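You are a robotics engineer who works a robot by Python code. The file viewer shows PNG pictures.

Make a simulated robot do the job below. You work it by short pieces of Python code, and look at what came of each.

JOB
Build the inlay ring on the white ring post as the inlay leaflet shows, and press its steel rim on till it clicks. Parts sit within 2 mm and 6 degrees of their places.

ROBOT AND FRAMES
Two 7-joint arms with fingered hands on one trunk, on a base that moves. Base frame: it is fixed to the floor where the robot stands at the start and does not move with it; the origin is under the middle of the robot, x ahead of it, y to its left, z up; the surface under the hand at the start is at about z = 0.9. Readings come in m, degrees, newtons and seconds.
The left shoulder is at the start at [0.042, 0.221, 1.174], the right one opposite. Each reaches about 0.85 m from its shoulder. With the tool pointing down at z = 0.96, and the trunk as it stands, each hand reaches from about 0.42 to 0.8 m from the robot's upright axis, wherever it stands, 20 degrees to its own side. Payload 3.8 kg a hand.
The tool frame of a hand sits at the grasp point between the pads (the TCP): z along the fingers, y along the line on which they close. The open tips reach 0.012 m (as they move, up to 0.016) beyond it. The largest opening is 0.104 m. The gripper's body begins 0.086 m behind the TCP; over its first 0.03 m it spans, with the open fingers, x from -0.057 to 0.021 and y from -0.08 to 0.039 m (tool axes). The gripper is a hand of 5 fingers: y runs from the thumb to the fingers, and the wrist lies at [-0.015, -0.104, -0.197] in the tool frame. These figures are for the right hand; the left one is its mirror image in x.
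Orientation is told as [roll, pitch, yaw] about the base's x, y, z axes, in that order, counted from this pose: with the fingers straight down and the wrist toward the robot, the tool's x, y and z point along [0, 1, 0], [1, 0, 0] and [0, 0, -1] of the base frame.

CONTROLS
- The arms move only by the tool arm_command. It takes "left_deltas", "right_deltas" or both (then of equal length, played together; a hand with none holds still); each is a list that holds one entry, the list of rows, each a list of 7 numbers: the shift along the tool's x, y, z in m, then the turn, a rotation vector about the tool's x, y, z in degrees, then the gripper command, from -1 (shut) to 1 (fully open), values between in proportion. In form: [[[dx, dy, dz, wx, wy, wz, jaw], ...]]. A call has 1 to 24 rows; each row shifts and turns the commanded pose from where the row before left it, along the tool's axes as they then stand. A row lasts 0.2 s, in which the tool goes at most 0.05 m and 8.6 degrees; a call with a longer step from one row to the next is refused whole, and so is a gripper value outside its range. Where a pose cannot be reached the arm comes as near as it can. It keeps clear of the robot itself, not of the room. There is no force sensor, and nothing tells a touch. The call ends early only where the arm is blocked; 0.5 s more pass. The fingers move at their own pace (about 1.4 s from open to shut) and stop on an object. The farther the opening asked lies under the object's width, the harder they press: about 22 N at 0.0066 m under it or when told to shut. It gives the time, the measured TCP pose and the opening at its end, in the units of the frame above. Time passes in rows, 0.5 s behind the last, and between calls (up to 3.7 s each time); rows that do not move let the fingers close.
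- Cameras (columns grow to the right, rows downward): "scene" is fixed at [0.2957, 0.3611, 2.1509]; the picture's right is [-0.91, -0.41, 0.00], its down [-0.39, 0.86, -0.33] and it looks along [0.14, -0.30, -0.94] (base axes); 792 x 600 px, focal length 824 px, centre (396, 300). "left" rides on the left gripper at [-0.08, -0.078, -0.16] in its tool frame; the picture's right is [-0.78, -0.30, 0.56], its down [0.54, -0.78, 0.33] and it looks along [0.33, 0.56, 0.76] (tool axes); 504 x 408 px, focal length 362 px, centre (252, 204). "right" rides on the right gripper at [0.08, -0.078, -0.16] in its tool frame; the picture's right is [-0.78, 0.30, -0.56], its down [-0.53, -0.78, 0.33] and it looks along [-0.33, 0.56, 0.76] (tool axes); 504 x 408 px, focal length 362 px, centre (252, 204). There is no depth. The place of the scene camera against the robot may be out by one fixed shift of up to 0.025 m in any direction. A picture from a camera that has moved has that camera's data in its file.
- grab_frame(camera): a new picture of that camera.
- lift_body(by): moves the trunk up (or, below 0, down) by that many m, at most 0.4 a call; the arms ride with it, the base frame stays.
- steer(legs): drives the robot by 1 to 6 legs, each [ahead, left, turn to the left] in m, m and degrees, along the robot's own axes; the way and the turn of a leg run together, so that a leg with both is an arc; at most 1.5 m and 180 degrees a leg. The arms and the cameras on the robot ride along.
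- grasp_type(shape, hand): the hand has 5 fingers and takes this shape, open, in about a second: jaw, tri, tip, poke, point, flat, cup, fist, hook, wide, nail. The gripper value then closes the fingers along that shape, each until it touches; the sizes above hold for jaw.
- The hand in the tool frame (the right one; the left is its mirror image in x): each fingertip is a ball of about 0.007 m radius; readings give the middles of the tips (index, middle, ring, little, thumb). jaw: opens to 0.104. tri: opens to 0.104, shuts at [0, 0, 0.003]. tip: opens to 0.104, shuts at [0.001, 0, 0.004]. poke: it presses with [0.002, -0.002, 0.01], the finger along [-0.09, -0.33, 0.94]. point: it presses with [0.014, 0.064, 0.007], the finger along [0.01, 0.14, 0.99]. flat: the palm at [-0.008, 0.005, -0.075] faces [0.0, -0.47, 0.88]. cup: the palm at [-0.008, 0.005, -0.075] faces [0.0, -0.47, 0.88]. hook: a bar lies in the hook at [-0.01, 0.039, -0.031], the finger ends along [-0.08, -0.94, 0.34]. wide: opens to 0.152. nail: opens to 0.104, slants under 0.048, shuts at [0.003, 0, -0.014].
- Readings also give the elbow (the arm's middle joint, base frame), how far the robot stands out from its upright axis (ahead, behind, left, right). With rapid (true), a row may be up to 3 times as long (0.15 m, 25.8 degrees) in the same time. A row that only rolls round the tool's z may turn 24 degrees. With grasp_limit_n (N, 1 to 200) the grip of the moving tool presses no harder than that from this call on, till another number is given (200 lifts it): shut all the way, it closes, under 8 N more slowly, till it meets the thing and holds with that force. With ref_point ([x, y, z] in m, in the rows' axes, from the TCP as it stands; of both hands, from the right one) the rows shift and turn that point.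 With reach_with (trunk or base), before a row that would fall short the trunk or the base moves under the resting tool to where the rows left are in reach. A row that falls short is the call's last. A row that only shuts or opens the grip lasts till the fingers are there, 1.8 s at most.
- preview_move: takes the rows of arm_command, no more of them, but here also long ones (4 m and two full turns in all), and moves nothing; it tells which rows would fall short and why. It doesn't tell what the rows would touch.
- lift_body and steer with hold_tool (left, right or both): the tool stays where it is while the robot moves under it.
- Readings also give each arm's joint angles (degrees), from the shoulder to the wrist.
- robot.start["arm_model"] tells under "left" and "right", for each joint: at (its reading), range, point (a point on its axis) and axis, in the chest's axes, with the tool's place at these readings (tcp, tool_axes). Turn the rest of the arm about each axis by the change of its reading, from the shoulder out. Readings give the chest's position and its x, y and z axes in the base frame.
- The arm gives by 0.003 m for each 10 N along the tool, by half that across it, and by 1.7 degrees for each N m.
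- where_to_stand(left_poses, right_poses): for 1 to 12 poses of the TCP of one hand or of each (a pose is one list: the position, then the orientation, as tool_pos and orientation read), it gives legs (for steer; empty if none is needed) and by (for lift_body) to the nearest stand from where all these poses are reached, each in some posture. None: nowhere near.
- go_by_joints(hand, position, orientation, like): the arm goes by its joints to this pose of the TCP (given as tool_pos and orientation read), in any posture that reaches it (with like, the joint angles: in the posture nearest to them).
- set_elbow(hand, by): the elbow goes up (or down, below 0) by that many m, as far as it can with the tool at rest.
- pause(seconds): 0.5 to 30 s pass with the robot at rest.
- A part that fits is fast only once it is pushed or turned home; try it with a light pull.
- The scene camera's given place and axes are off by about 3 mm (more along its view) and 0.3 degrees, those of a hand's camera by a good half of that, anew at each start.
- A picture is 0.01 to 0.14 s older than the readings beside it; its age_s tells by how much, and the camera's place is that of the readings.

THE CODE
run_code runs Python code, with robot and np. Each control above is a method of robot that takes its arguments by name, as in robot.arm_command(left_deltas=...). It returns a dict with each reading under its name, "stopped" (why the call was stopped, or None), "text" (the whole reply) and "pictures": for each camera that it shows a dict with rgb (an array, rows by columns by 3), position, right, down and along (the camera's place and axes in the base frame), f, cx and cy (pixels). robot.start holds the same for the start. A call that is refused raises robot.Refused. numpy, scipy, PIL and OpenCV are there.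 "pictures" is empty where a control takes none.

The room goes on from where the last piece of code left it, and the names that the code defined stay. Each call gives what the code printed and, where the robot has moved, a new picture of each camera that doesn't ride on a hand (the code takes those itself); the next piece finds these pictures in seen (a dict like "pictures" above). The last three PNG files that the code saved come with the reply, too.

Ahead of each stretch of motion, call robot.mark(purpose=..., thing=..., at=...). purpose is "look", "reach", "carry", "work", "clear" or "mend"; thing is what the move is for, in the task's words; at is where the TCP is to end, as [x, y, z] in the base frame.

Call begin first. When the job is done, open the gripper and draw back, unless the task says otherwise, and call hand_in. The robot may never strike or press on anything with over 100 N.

Request:
begin()

```text
The code runs in /workdir/runs/start0.
time_s: 0.0
left_tool_pos: [0.5642, 0.2588, 1.2407]
left_orientation: [-0.2, -0.1, 0.1]
left_width: 0.1036
left_shape: jaw
left_fingertips: [[-0.0067, 0.058, 0.0026], [0.0111, 0.059, 0.0038], [0.0289, 0.0599, -0.0003], [0.043, 0.0561, -0.0186], [-0.0004, -0.0589, 0.0021]]
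left_joint angles: [104.6, 46.5, -55.2, 85.3, 69.3, -100.7, 30.9]
left_elbow: [0.2548, 0.4176, 1.2204]
right_tool_pos: [0.4616, -0.1852, 1.1605]
right_orientation: [0.0, 0.0, -0.1]
right_width: 0.1037
right_shape: jaw
right_fingertips: [[0.0058, 0.0582, 0.0034], [-0.0115, 0.0588, 0.0042], [-0.0283, 0.0585, -0.0008], [-0.0433, 0.0573, -0.0179], [0.0004, -0.0592, 0.0019]]
right_joint angles: [107.6, 59.7, -68.6, 119.6, -101.7, 95.1, -123.1]
right_elbow: [0.2078, -0.4575, 1.2177]
trunk travel left (down, up): [-0.25, 0.206]
robot x, y, heading: [0.0008, 0.0025, 0.1]
stands out: [0.641, 0.383, 0.494, 0.532]
chest position: [0.0029, 0.0009, 1.1793]
chest axes: [[0.9936, 0.0, -0.113], [0.0, 1.0, 0.0], [0.113, 0.0, 0.9936]]
at 0 s; pictures: scene
```

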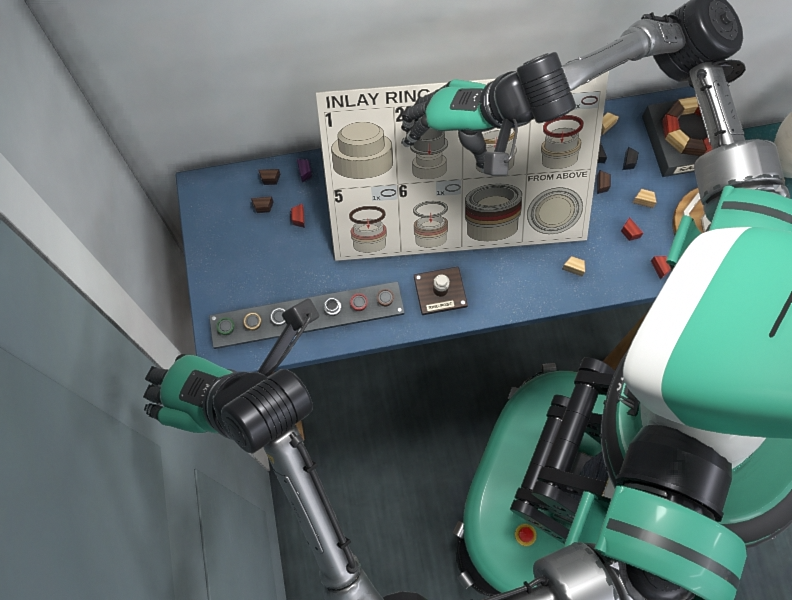

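```python
from PIL import Image
import json
print(robot.start.keys())
print(robot.start['arm_model'])
P={}
for c in ['scene','left','right']:
    r=robot.grab_frame(camera=c)
    p=r['pictures'][c]; P[c]=p
    print(c,{k:v for k,v in p.items() if k!='rgb'})
    im=Image.fromarray(p['rgb'])
    if c=='scene':
        im.crop((300,60,630,280)).resize((1650,1100),Image.LANCZOS).save('leaf.png')
    else:
        im.resize((1008,816),Image.LANCZOS).save(c+'.png')
```

```text
dict_keys(['stopped', 'text', 'time_s', 'left_tool_pos', 'left_orientation', 'left_width', 'left_shape', 'left_fingertips', 'left_joint angles', 'left_elbow', 'right_tool_pos', 'right_orientation', 'right_width', 'right_shape', 'right_fingertips', 'right_joint angles', 'right_elbow', 'trunk travel left (down, up)', 'robot x, y, heading', 'stands out', 'chest position', 'chest axes', 'pictures', 'arm_model'])
{'left': {'at': [104.61, 46.51, -55.17, 85.33, 69.27, -100.68, 30.94], 'range': [[-66.0, 170.0], [-23.0, 147.0], [-147.0, 147.0], [2.0, 144.0], [-164.0, 164.0], [-115.0, 115.0], [-172.0, 172.0]], 'point': [[0.0397, 0.1521, 0.0002], [0.0397, 0.2211, 0.0002], [0.098, 0.2846, 0.0155], [0.2469, 0.4162, 0.0718], [0.3164, 0.3861, 0.1502], [0.4245, 0.2737, 0.3096], [0.4623, 0.2736, 0.2697]], 'axis': [[0.0, -1.0, 0.0], [-0.2524, 0.0, 0.9676], [-0.666, -0.7255, -0.1738], [0.6082, -0.3931, -0.6897], [-0.4848, 0.504, -0.7148], [-0.3726, -0.8584, -0.3526], [-0.6878, 0.0003, 0.7259]], 'slides': [False, False, False, False, False, False, False], 'tcp': [0.5505, 0.2585, 0.1254], 'tool_axes': [[-0.0008, 1.0, -0.0011], [0.9937, 0.0009, 0.1124], [0.1124, -0.001, -0.9937]]}, 'right': {'at': [107.57, 59.73, -68.6, 119.6, -101.75, 95.09, -123.07], 'range': [[-66.0, 170.0], [-23.0, 147.0], [-147.0, 147.0], [2.0, 144.0],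 [-164.0, 164.0], [-115.0, 115.0], [-172.0, 172.0]], 'point': [[0.0397, -0.1521, 0.0002], [0.0397, -0.2211, 0.0002], [0.0818, -0.2968, 0.0136], [0.1994, -0.4594, 0.0622], [0.2563, -0.3872, 0.1207], [0.3306, -0.201, 0.2185], [0.3685, -0.201, 0.1786]], 'axis': [[0.0, -1.0, 0.0], [0.3022, 0.0, -0.9533], [0.4805, -0.8637, 0.1523], [-0.5817, -0.184, 0.7923], [0.3332, 0.8347, 0.4385], [-0.608, 0.5456, -0.5767], [0.6882, 0.0001, -0.7255]], 'slides': [False, False, False, False, False, False, False], 'tcp': [0.4567, -0.186, 0.0344], 'tool_axes': [[-0.0001, 1.0, 0.0001], [0.9936, 0.0001, 0.113], [0.113, 0.0001, -0.9936]]}}
scene {'position': array([0.2957, 0.3611, 2.1509]), 'right': array([-0.9116, -0.4111,  0.    ]), 'down': array([-0.3875,  0.8592, -0.3341]), 'along': array([ 0.1374, -0.3046, -0.9425]), 'f': 824.2, 'cx': 396.0, 'cy': 300.0, 'age_s': 0.09}
left {'position': array([0.4882, 0.1786, 1.4007]), 'right': array([-0.2946, -0.778 , -0.555 ]), 'down': array([-0.7777,  0.5327, -0.3338]), 'along': array([ 0.5553,  0.3333, -0.7619]), 'f': 362.5, 'cx': 252.0, 'cy': 204.0, 'age_s': 0.026}
right {'position': array([ 0.3824, -0.1068,  1.3195]), 'right': array([ 0.2969, -0.7761,  0.5563]), 'down': array([-0.7767, -0.5352, -0.3321]), 'along': array([ 0.5554, -0.3336, -0.7617]), 'f': 362.5, 'cx': 252.0, 'cy': 204.0, 'age_s': 0.037}
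at 0 s; pictures: leaf.png, left.png, right.png
```

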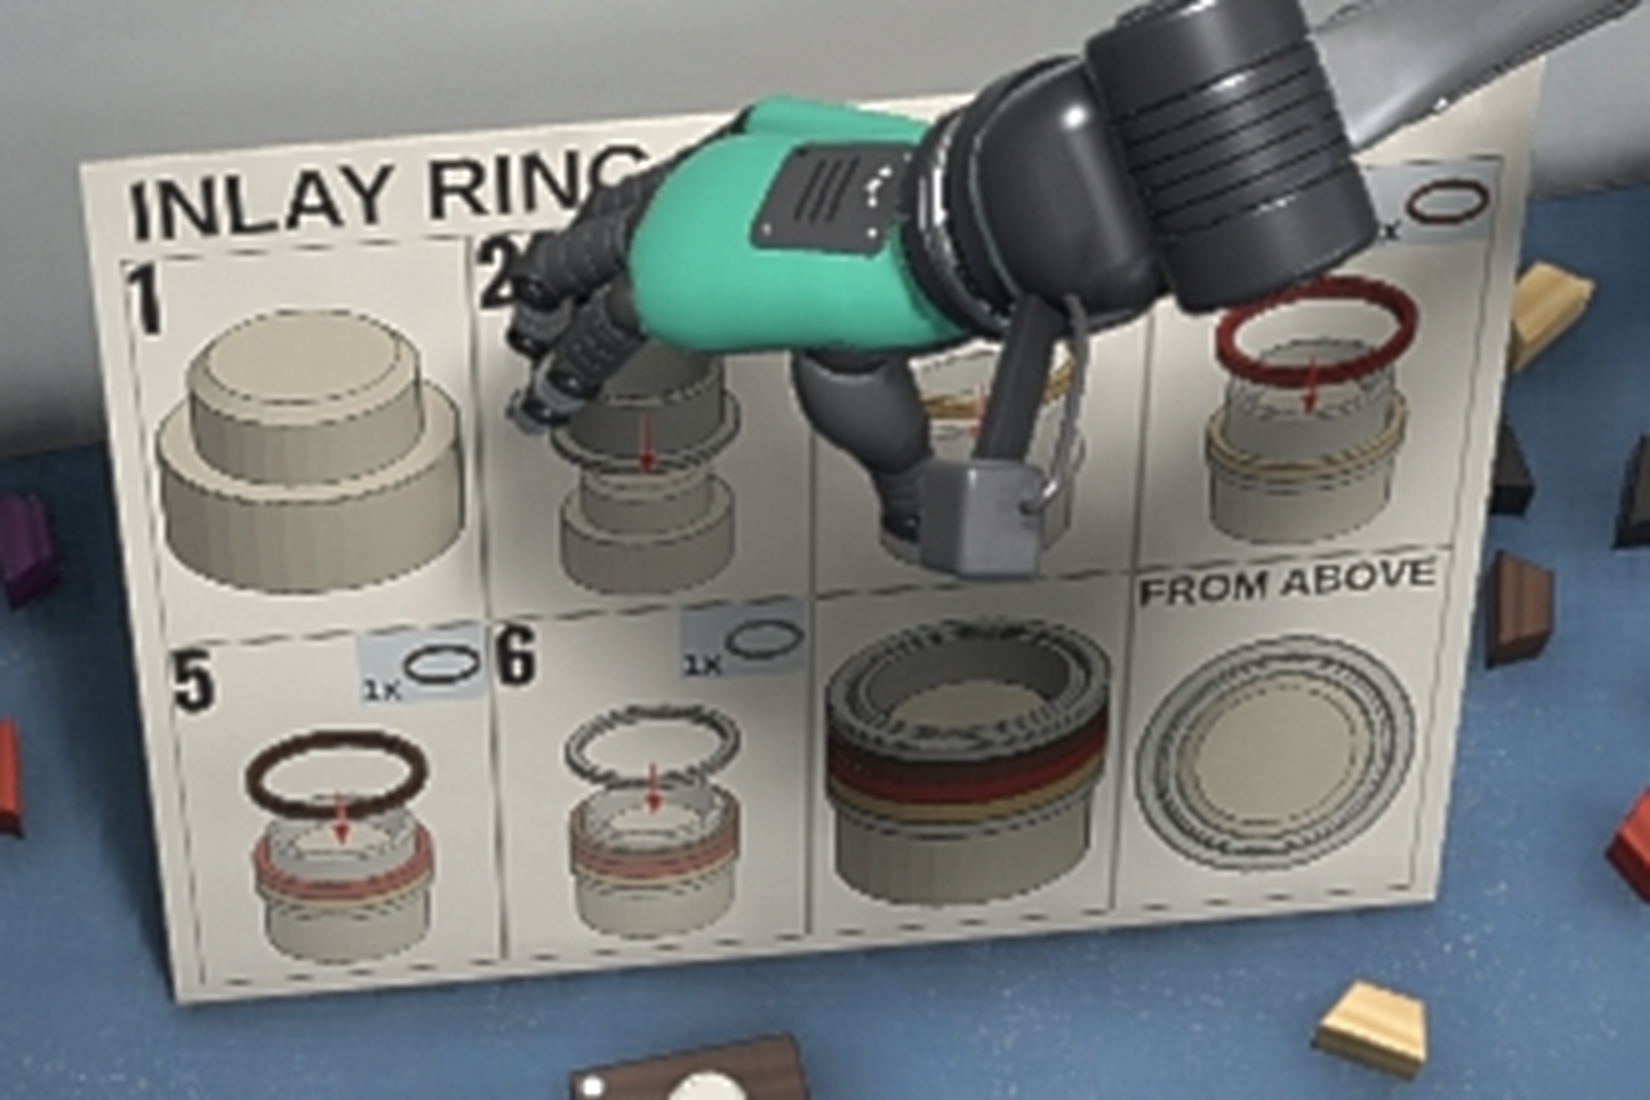

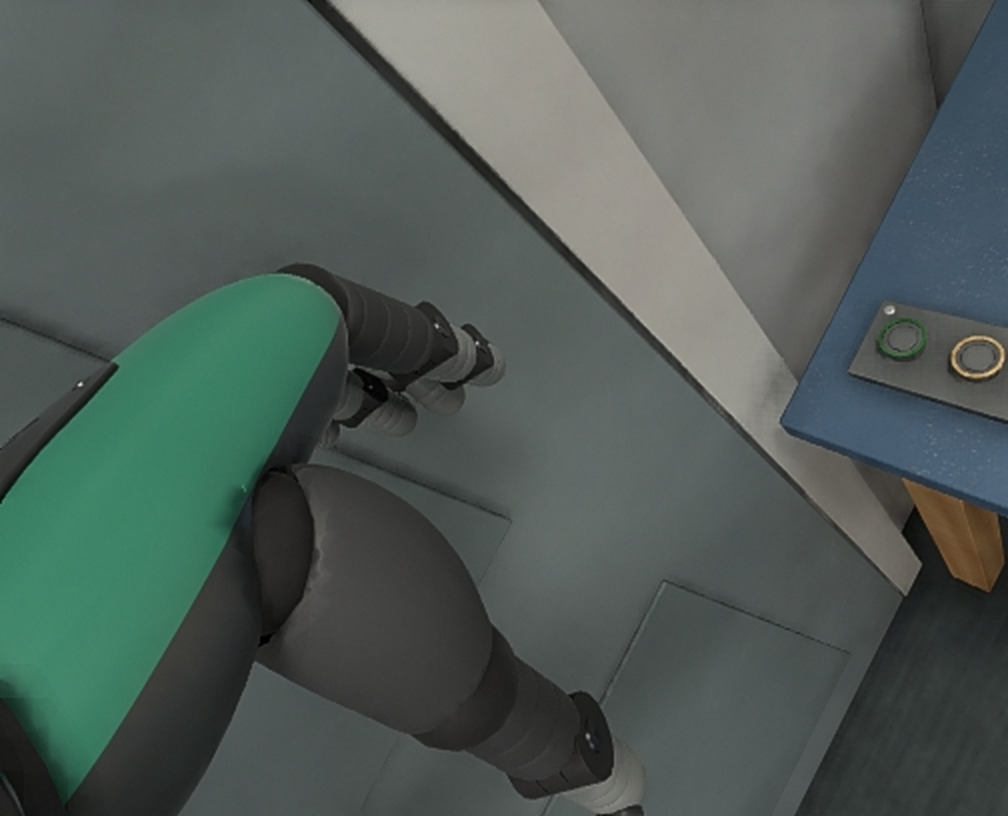

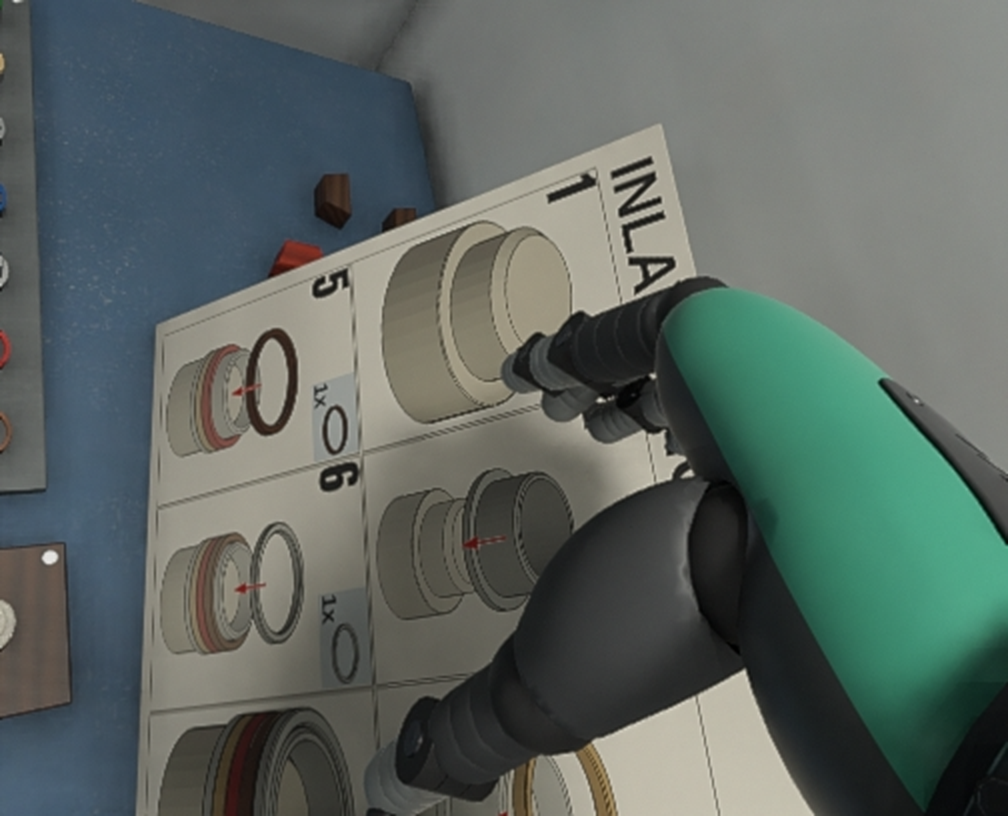

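```python
def avg(cam,n=6):
    fr=[robot.grab_frame(camera=cam)['pictures'][cam] for _ in range(n)]
    p=dict(fr[-1]); p['rgb']=np.mean([f['rgb'].astype(float) for f in fr],0).round().astype(np.uint8); return p
def ray(p,u,v):
    d=p['along']+p['right']*(u-p['cx'])/p['f']+p['down']*(v-p['cy'])/p['f']; return d/np.linalg.norm(d)
def onz(p,u,v,z):
    d=ray(p,u,v); return p['position']+d*(z-p['position'][2])/d[2]
def proj(p,X):
    d=np.asarray(X)-p['position']; return np.stack([p['cx']+p['f']*(d@p['right'])/(d@p['along']),p['cy']+p['f']*(d@p['down'])/(d@p['along'])],-1)
def crop(p,box,s,name):
    im=Image.fromarray(p['rgb']).crop(box); im.resize((im.width*s,im.height*s),Image.BICUBIC).save(name)
S0=avg('scene',8); L0=avg('left'); R0=avg('right')
crop(S0,(200,255,480,360),6,'a.png')
crop(S0,(560,80,792,300),5,'b.png')
crop(R0,(0,0,130,408),3,'c.png')
for n,(u,v) in dict(green=(226,326),tan=(252,321),st=(279,316),core=(332,305),red=(359,301),brown=(385,297),post=(441,283),c1=(177,173),c2=(205,372),c3=(655,298),l1=(335,260),l2=(587,240)).items():
    print(n,onz(S0,u,v,0.9).round(4))
```

```text
green [0.7068 0.1082 0.9   ]
tan [0.6729 0.0837 0.9   ]
st [0.6375 0.0585 0.9   ]
core [0.5683 0.0069 0.9   ]
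red [ 0.5316 -0.0171  0.9   ]
brown [ 0.4963 -0.0406  0.9   ]
post [ 0.4235 -0.0999  0.9   ]
c1 [ 0.9125 -0.099   0.9   ]
c2 [0.701  0.1882 0.9   ]
c3 [ 0.0989 -0.2179  0.9   ]
l1 [ 0.5978 -0.0655  0.9   ]
l2 [ 0.2335 -0.2689  0.9   ]
at 0 s; pictures: a.png, b.png, c.png
```

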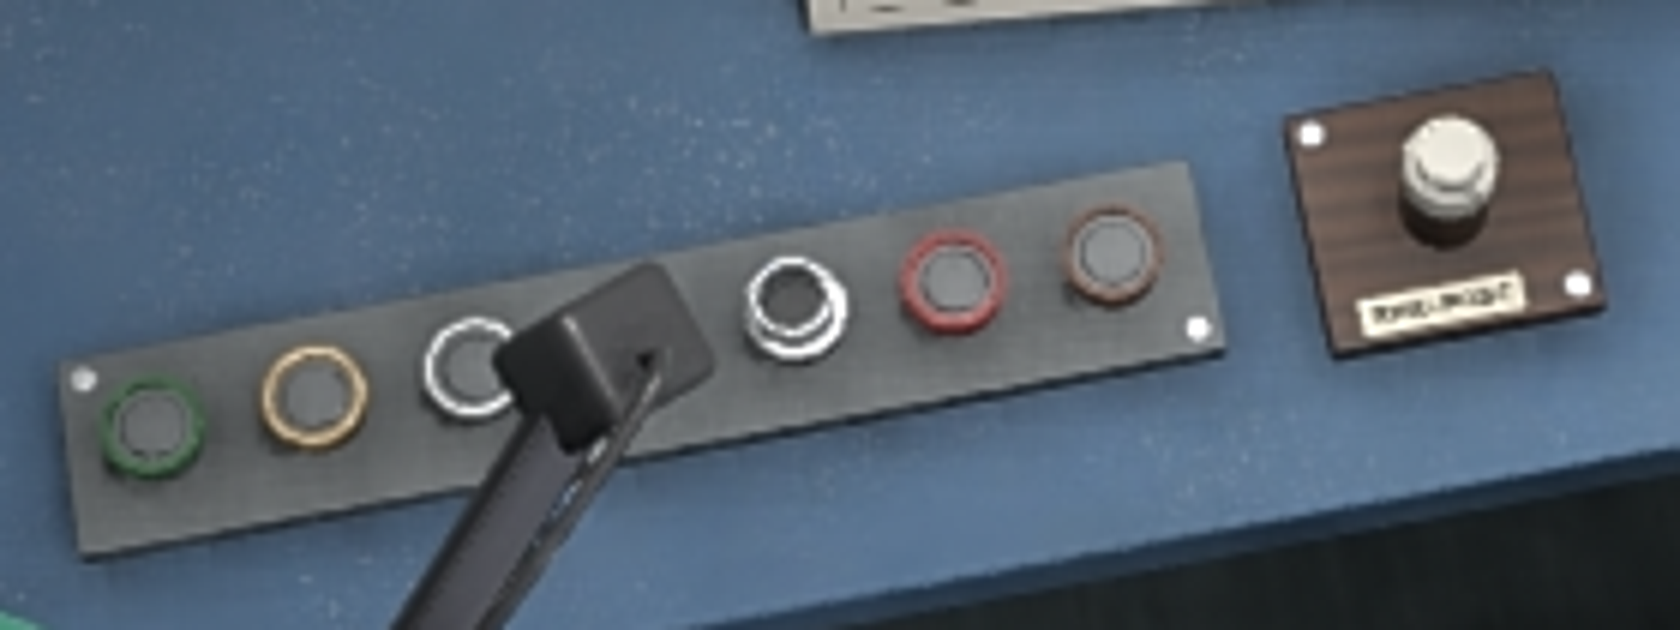

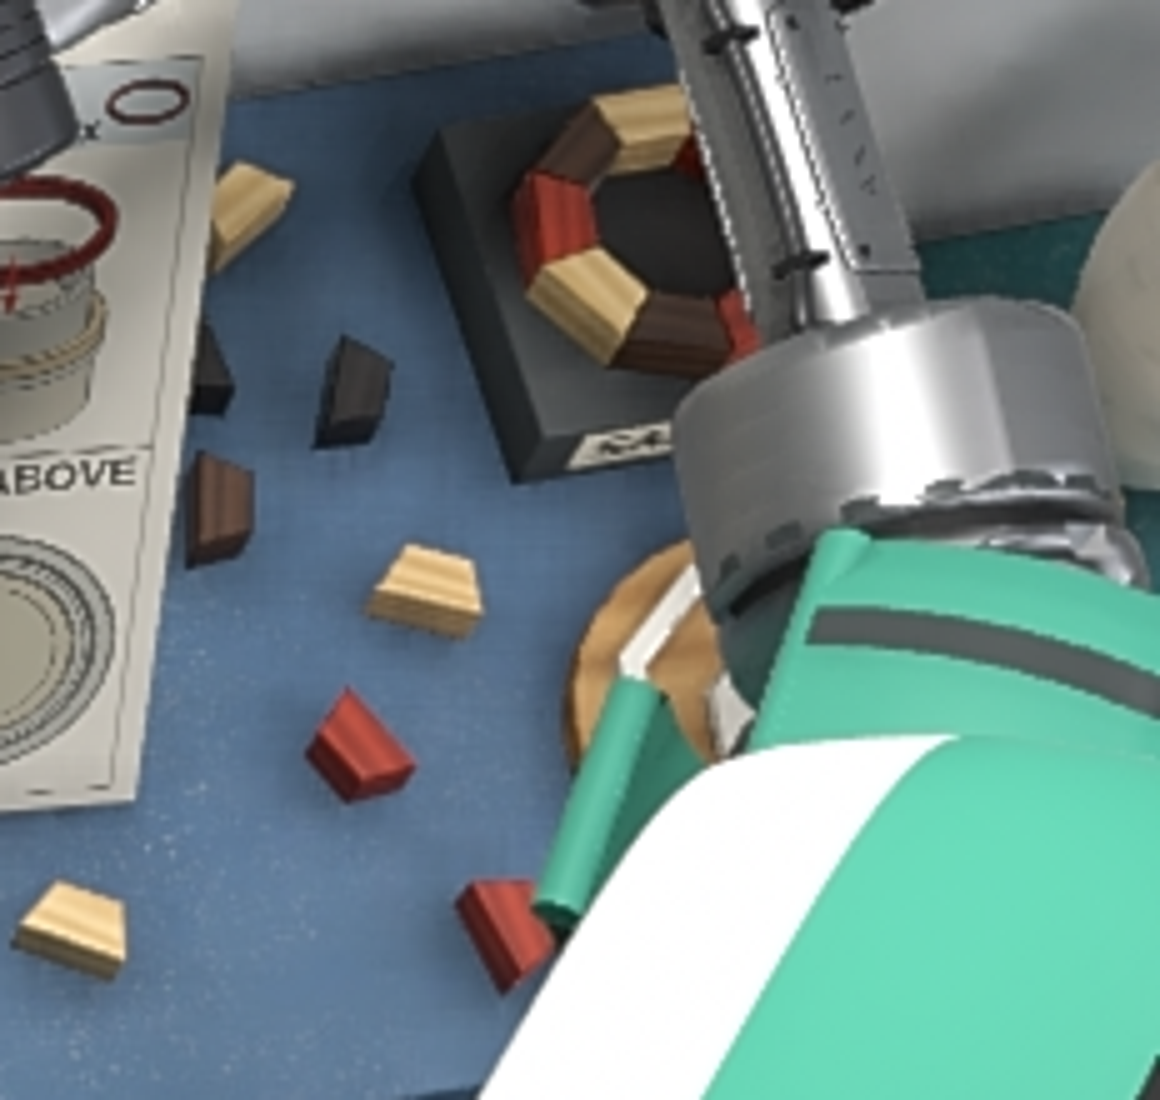

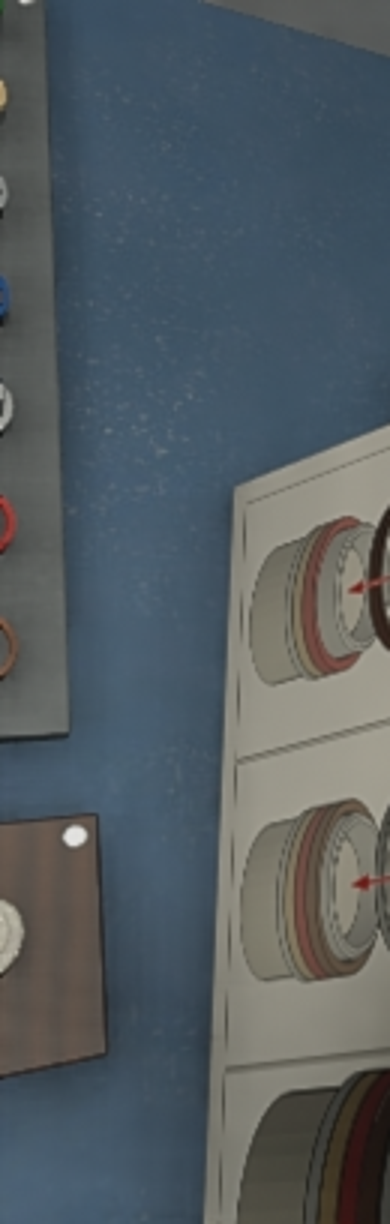

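```python
from scipy.optimize import least_squares
from scipy.spatial.transform import Rotation as Rot
def tri(obs):
    A=np.zeros((3,3));b=np.zeros(3)
    for p,u,v in obs:
        d=ray(p,u,v);M=np.eye(3)-np.outer(d,d);A+=M;b+=M@p['position']
    X=np.linalg.solve(A,b)
    return X,[ (proj(p,X)-[u,v]).round(1) for p,u,v in obs]
cor={'pscrew':[(S0,418.3,277.3),(R0,25,278.5)],
'leafBL':[(S0,335,260.3),(R0,78.5,162.5)],
'leafTL':[(S0,316.3,92.5),(R0,330.5,62)],
'tscrew':[(S0,214,318.2),(L0,445,155),(R0,8.7,-0.5)],
'green':[(S0,225.7,326.2),(L0,451,170)],
'tan':[(S0,252.3,321.2),(L0,488.5,178.5)],
'traycorner':[(S0,397.8,282),(R0,22.8,244.3)],
'pcorner':[(S0,414.2,274.5),(R0,32.3,271.7)],
'pcorner2':[(S0,458.5,266.5),(R0,35.3,351)],
'tabback':[(S0,177,173),(R0,205,41.5)],
}
for k,o in cor.items():
    X,e=tri(o);print(k,X.round(4),e)
crop(L0,(380,120,504,250),8,'a.png')
crop(R0,(60,40,400,408),4,'b.png')
```

```text
pscrew [ 0.4585 -0.0921  0.9037] [array([1.1, 0.6]), array([ 1.6, -1.8])]
leafBL [ 0.5971 -0.065   0.8981] [array([0.3, 0.4]), array([ 0.8, -0.3])]
leafTL [ 0.6689 -0.196   1.1603] [array([ 0.4, -1.1]), array([-1.7, -0.5])]
tscrew [0.7293 0.1055 0.9083] [array([-0.8, -0.9]), array([0.8, 2.5]), array([ 1.2, -0.9])]
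green [0.6934 0.1163 0.9436] [array([-0.1, -0.9]), array([-0.5,  1. ])]
tan [0.6559 0.0948 0.957 ] [array([ 0. , -1.2]), array([-1. ,  1.3])]
traycorner [ 0.4863 -0.0716  0.9015] [array([0.8, 0.6]), array([ 1.4, -1.2])]
pcorner [ 0.4668 -0.0939  0.9034] [array([0.9, 0.6]), array([ 1.5, -1.5])]
pcorner2 [ 0.4059 -0.1356  0.9067] [array([1.4, 0.4]), array([ 1.3, -2.6])]
tabback [ 0.9149 -0.1015  0.8969] [array([-0.1, -0.9]), array([-0.8,  0. ])]
at 0 s; pictures: a.png, b.png
```

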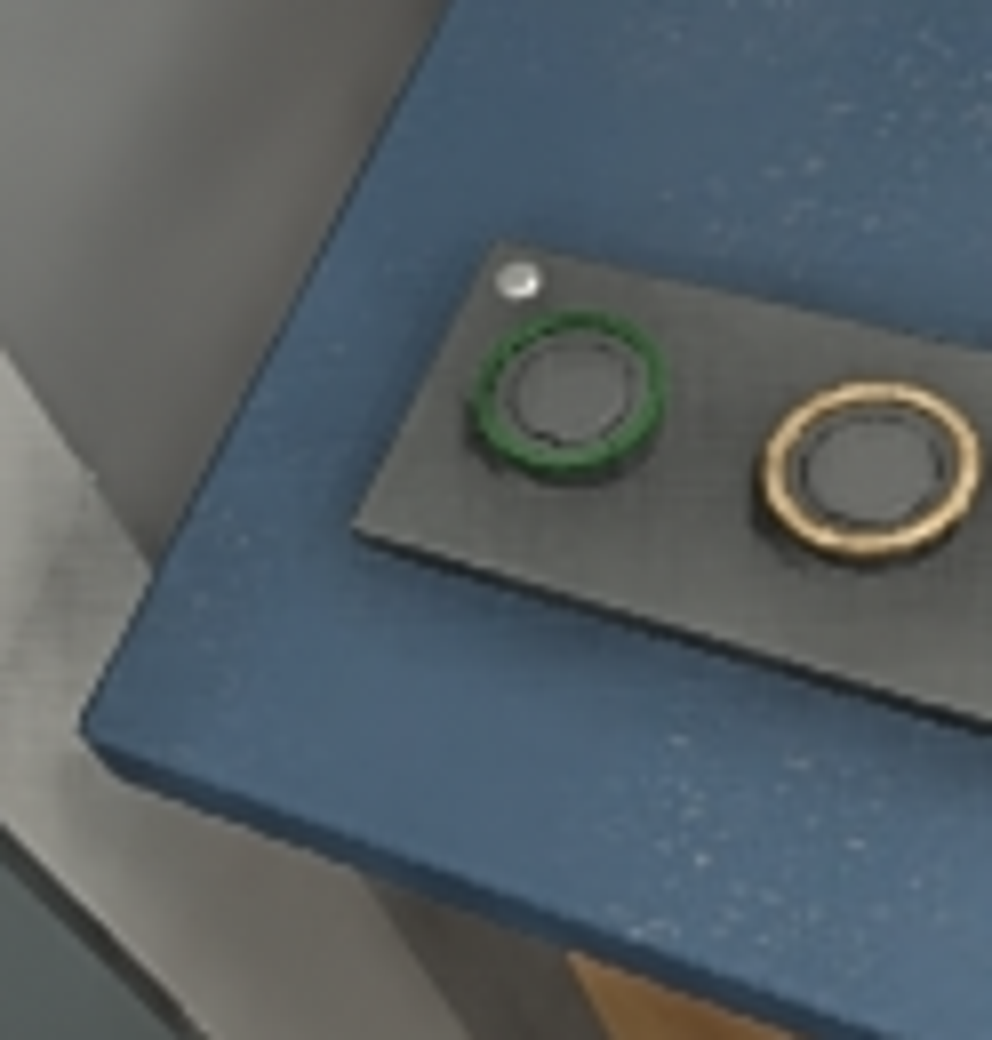

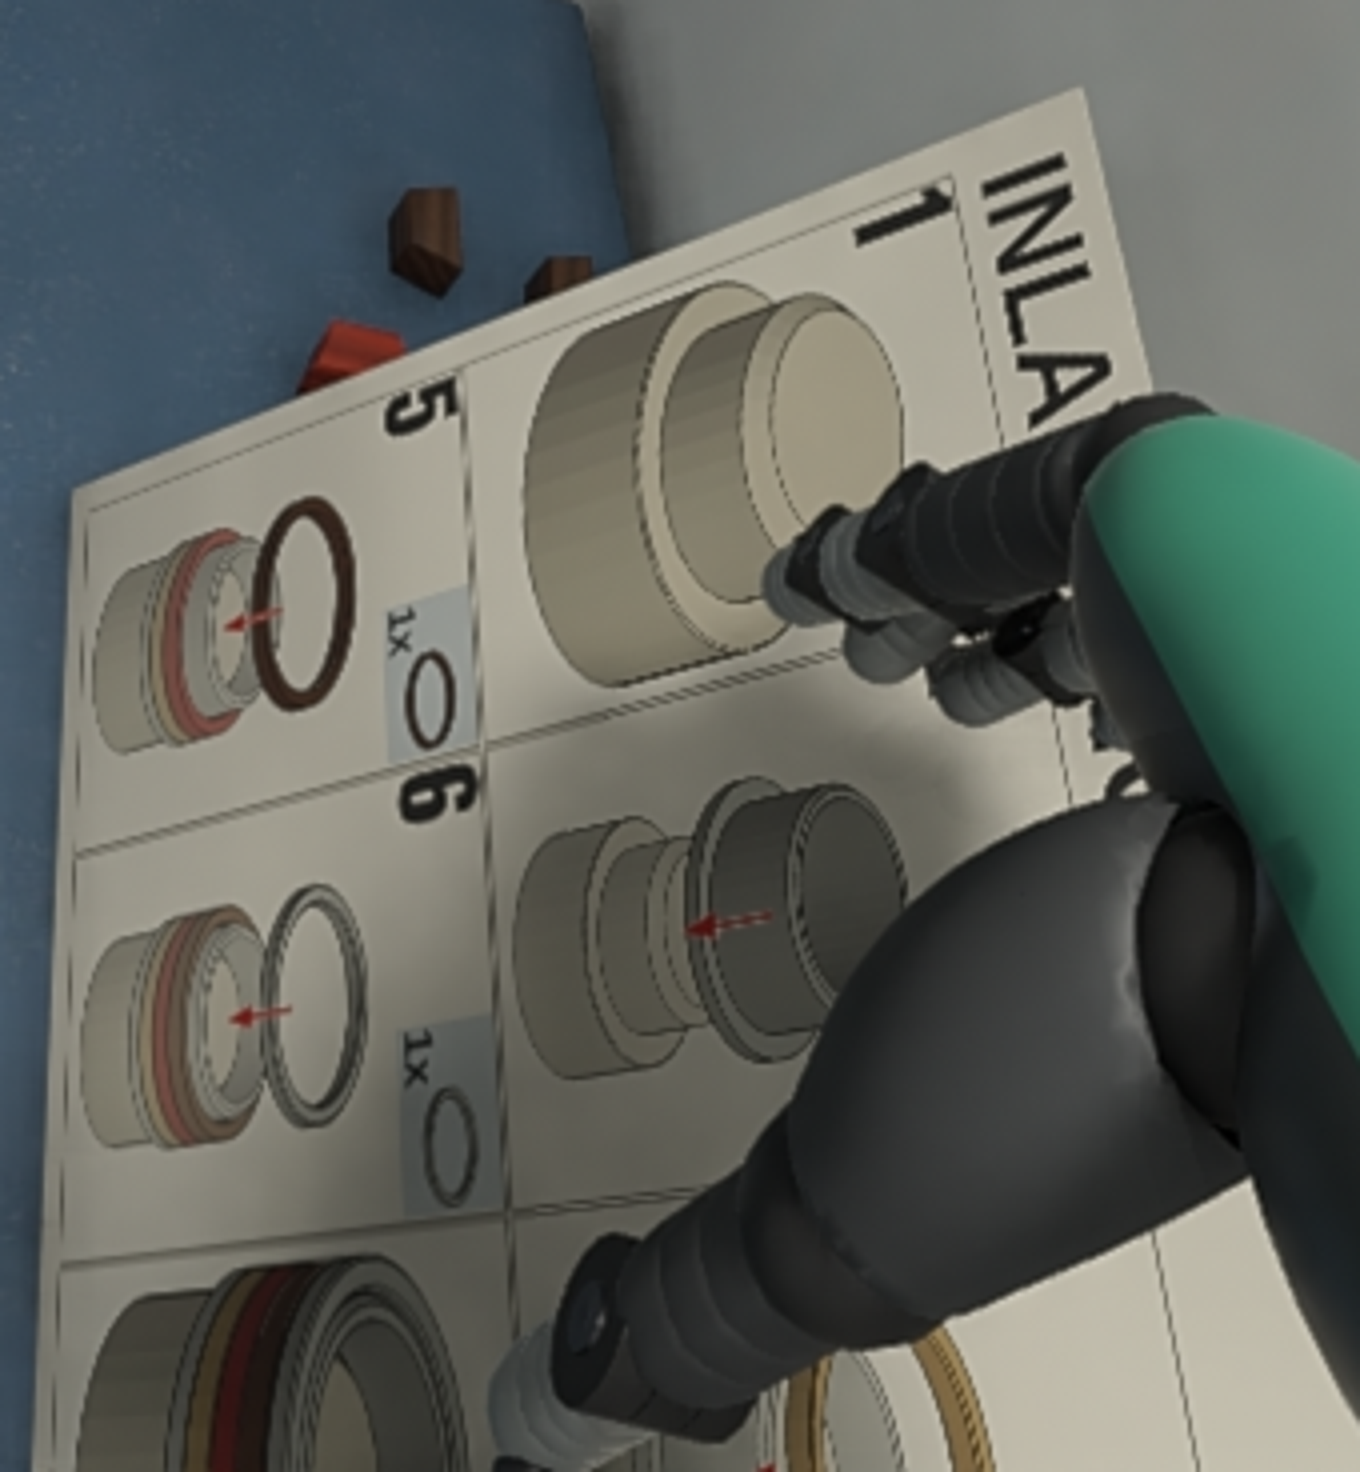

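```python
R00=np.array([[0,1,0],[1,0,0],[0,0,-1.]]).T
def Rof(o): return Rot.from_euler('xyz',o,degrees=True).as_matrix()@R00
def oof(R): return Rot.from_matrix(R@R00.T).as_euler('xyz',degrees=True)
def jw(w): return float(np.clip(w/0.104*2-1,-1,1))
cmd={'p':np.array(robot.start['left_tool_pos']),'R':Rof(robot.start['left_orientation']),'j':1.0}
def rows_for(poses):
    p,R=cmd['p'].copy(),cmd['R'].copy();rows=[]
    for q,Q,j in poses:
        rows.append([*map(float,R.T@(q-p)),*map(float,Rot.from_matrix(R.T@Q).as_rotvec(degrees=True)),float(j)]);p,R=q,Q
    return rows
def line(q,Q=None,j=None,n=6,ease=True,frm=None):
    p,R,j0=frm if frm else (cmd['p'],cmd['R'],cmd['j'])
    q=np.array(q,float);Q=R if Q is None else Q;j=j0 if j is None else j
    rv=Rot.from_matrix(R.T@Q).as_rotvec();out=[]
    for i in range(1,n+1):
        s=i/n
        if ease: s=0.35*s+0.65*(0.5-0.5*np.cos(np.pi*s))
        out.append((p+(q-p)*s,R@Rot.from_rotvec(rv*s).as_matrix(),j0+(j-j0)*s))
    return out
last={}
def show(r):
    print('stopped',r['stopped'],'t',r['time_s'],'pos',r['left_tool_pos'],'ori',r['left_orientation'],'w',r['left_width'],'| cmd',cmd['p'].round(4),oof(cmd['R']).round(2))
def play(poses,**kw):
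    global last
    r=robot.arm_command(left_deltas=[rows_for(poses)],**kw)
    cmd['p'],cmd['R'],cmd['j']=poses[-1][0].copy(),poses[-1][1].copy(),poses[-1][2]
    last=r;show(r);return r
for yaw in (-56,-40):
    print(robot.where_to_stand(left_poses=[[0.565,0.01,0.915,0,0,yaw],[0.42,-0.092,0.925,0,0,yaw],[0.42,-0.092,0.97,0,0,yaw],[0.67,0.087,0.912,0,0,yaw]])['text'])
    Q=Rof([0,0,yaw])
    ps=[(np.array(x),Q,0) for x in [[0.565,0.01,1.0],[0.565,0.01,0.915],[0.565,0.01,0.97],[0.42,-0.092,0.97],[0.42,-0.092,0.925],[0.42,-0.092,0.97],[0.67,0.087,0.97],[0.67,0.087,0.91]]]
    print(robot.preview_move(left_deltas=[rows_for(ps)])['text'])
```

```text
legs: [[0.075, 0.0, 0.0]]
by: 0.0
every row is in reach
left fingertips at the last pose, as now bent (base frame): [[0.696, 0.036, 0.906], [0.711, 0.045, 0.905], [0.726, 0.053, 0.909], [0.737, 0.064, 0.928], [0.636, 0.136, 0.907]]
legs: [[0.075, 0.0, 0.0]]
by: 0.0
every row is in reach
left fingertips at the last pose, as now bent (base frame): [[0.71, 0.046, 0.906], [0.721, 0.058, 0.905], [0.733, 0.07, 0.909], [0.74, 0.084, 0.928], [0.624, 0.125, 0.907]]
at 0 s; pictures: scene
```

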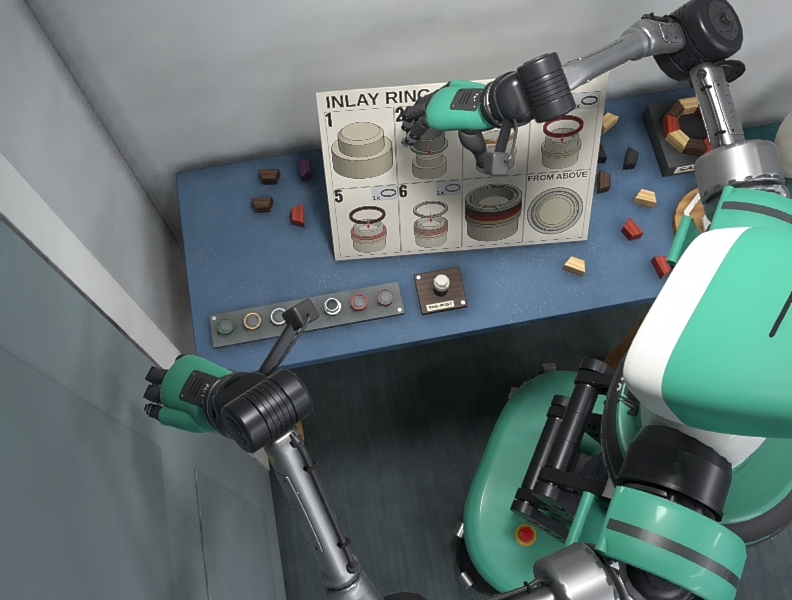

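```python
YAW=-45;Q=Rof([0,0,YAW])
robot.mark(purpose="reach",thing="steel core",at=[0.566,0.012,0.915])
r=play(line([0.566,0.014,0.99],Q,1.0,n=12))
print(r['text'])
L1=avg('left');R1=avg('right')
crop(L1,(0,0,504,408),3,'a.png')
crop(R1,(0,0,504,408),2,'b.png')
```

```text
stopped None t 3.0 pos [0.5651, 0.0143, 0.9876] ori [0.1, 0.4, -45.1] w 0.1035 | cmd [0.566 0.014 0.99 ] [  0.   0. -45.]
time_s: 3.0
left_tool_pos: [0.5651, 0.0143, 0.9876]
left_orientation: [0.1, 0.4, -45.1]
left_width: 0.1035
left_shape: jaw
left_fingertips: [[-0.0067, 0.058, 0.0026], [0.0111, 0.059, 0.0038], [0.0289, 0.0599, -0.0003], [0.043, 0.0561, -0.0186], [-0.0004, -0.0589, 0.0021]]
left_joint angles: [79.9, 30.4, -66.1, 91.2, 68.7, -69.2, 11.0]
left_elbow: [0.3002, 0.3449, 1.108]
right_tool_pos: [0.4618, -0.1851, 1.1603]
right_orientation: [0.0, 0.0, -0.1]
right_width: 0.1037
right_shape: jaw
right_fingertips: [[0.0058, 0.0582, 0.0034], [-0.0115, 0.0588, 0.0042], [-0.0283, 0.0585, -0.0008], [-0.0433, 0.0573, -0.0179], [0.0004, -0.0592, 0.0019]]
right_joint angles: [107.6, 59.7, -68.6, 119.5, -101.7, 95.1, -123.1]
right_elbow: [0.2078, -0.4575, 1.2177]
left joints allow a turn about the tool's z of: [80.0, -150.0]
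trunk travel left (down, up): [-0.25, 0.206]
robot x, y, heading: [0.0008, 0.0025, 0.1]
stands out: [0.646, 0.383, 0.422, 0.532]
chest position: [0.003, 0.0009, 1.1788]
chest axes: [[0.9935, 0.0, -0.1135], [0.0, 1.0, 0.0], [0.1135, 0.0, 0.9935]]
at 3 s; pictures: scene, a.png, b.png
```

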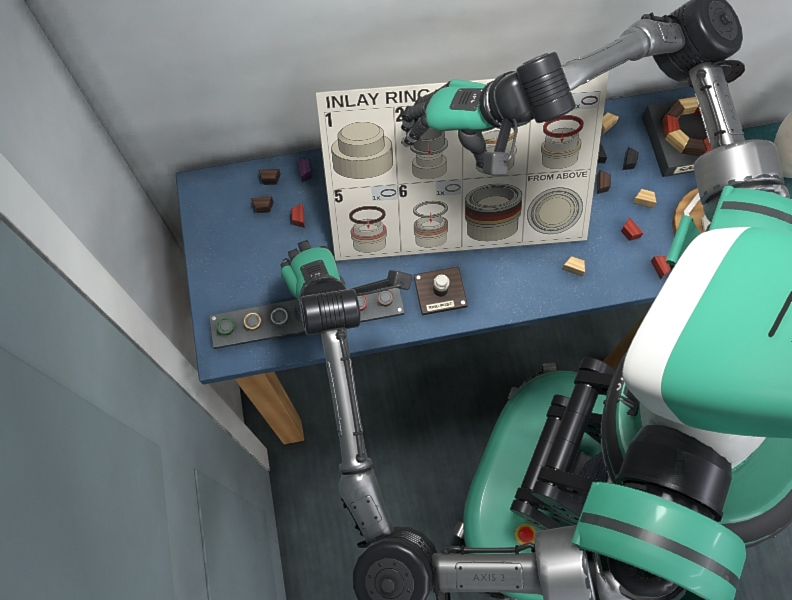

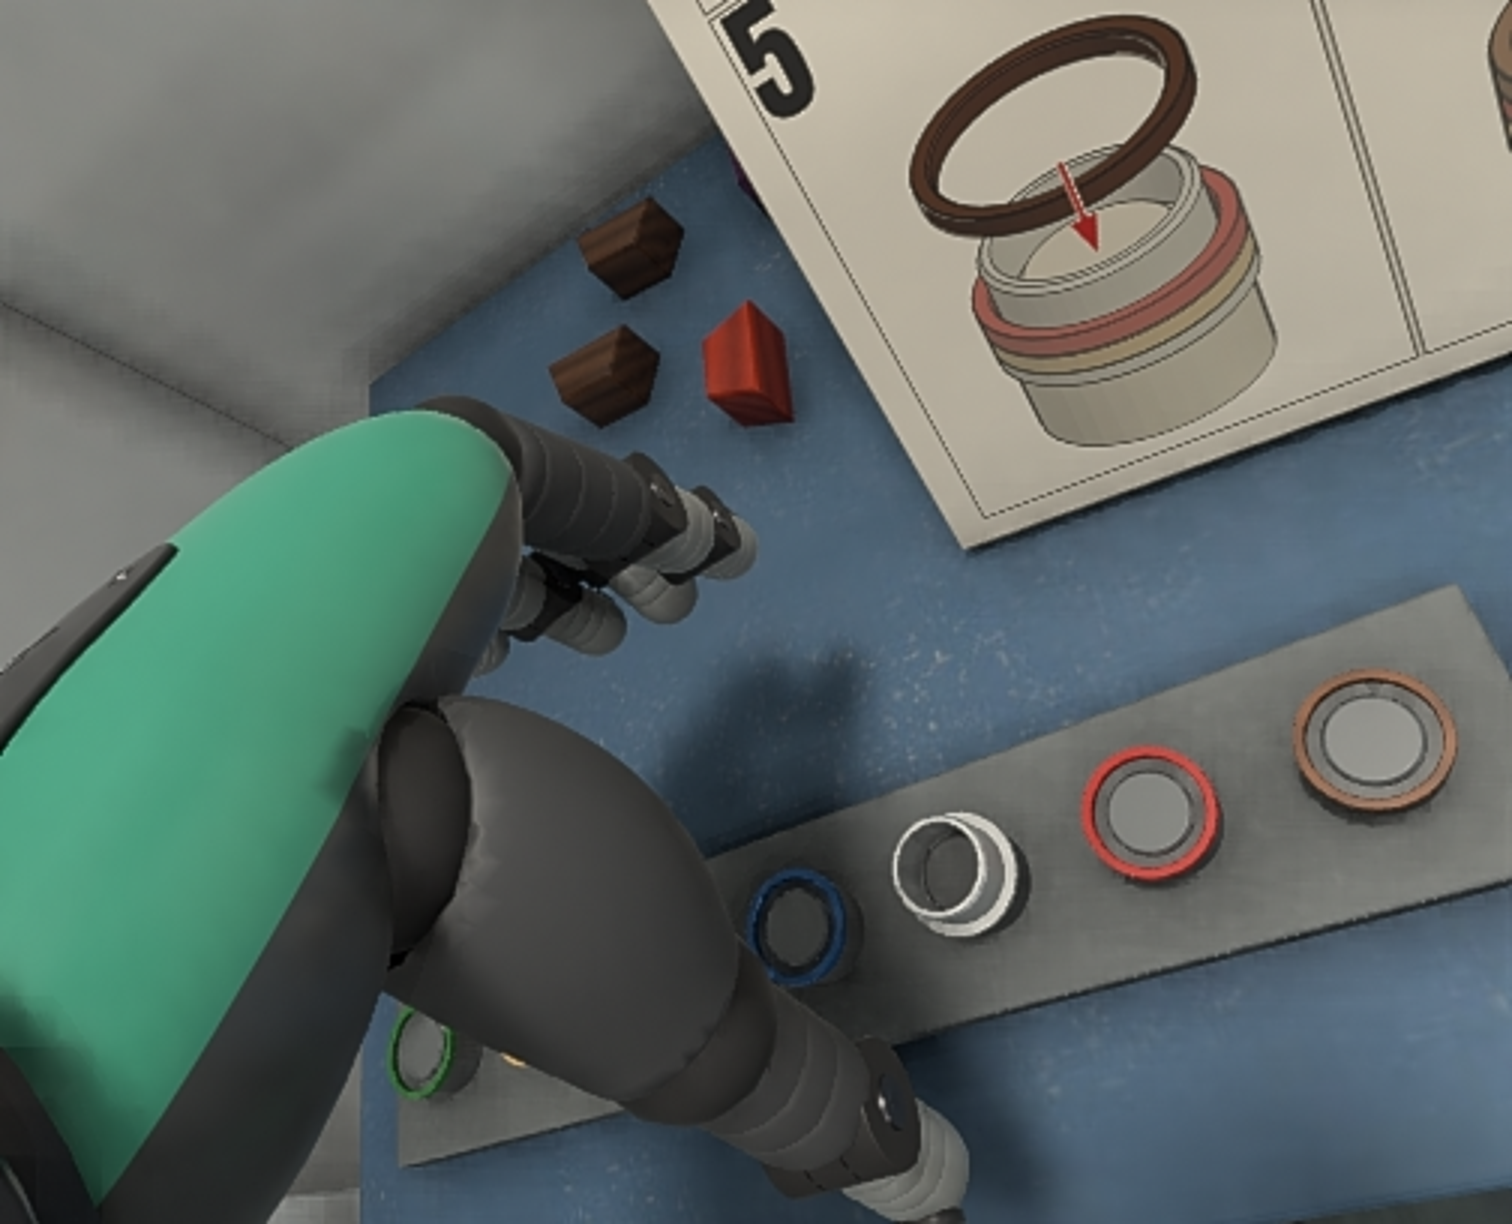

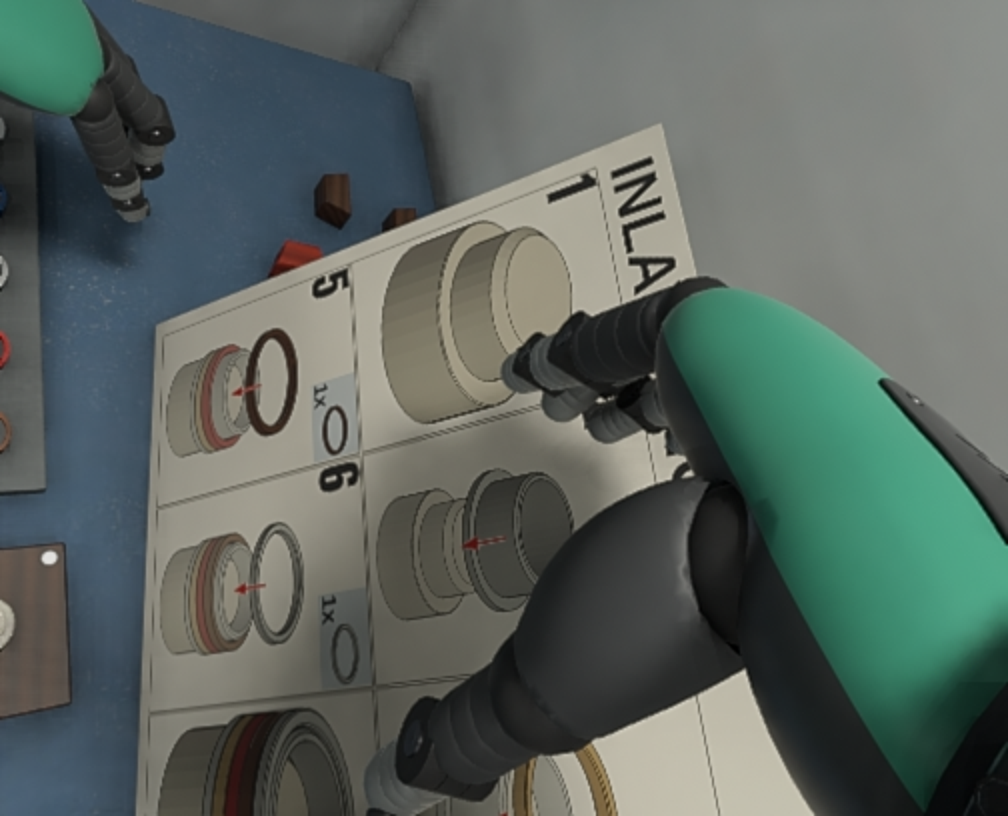

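```python
L1=avg('left',16)
crop(L1,(240,255,360,340),12,'a.png')
crop(L1,(350,205,504,305),10,'b.png')
crop(L1,(110,315,190,400),12,'c.png')
print({k:v for k,v in L1.items() if k!='rgb'})
```

```text
{'position': array([0.4547, 0.0126, 1.1492]), 'right': array([-0.7618, -0.3333, -0.5554]), 'down': array([-0.169 ,  0.9299, -0.3265]), 'along': array([ 0.6253, -0.1549, -0.7648]), 'f': 362.5, 'cx': 252.0, 'cy': 204.0, 'age_s': 0.018}
at 3 s; pictures: a.png, b.png, c.png
```

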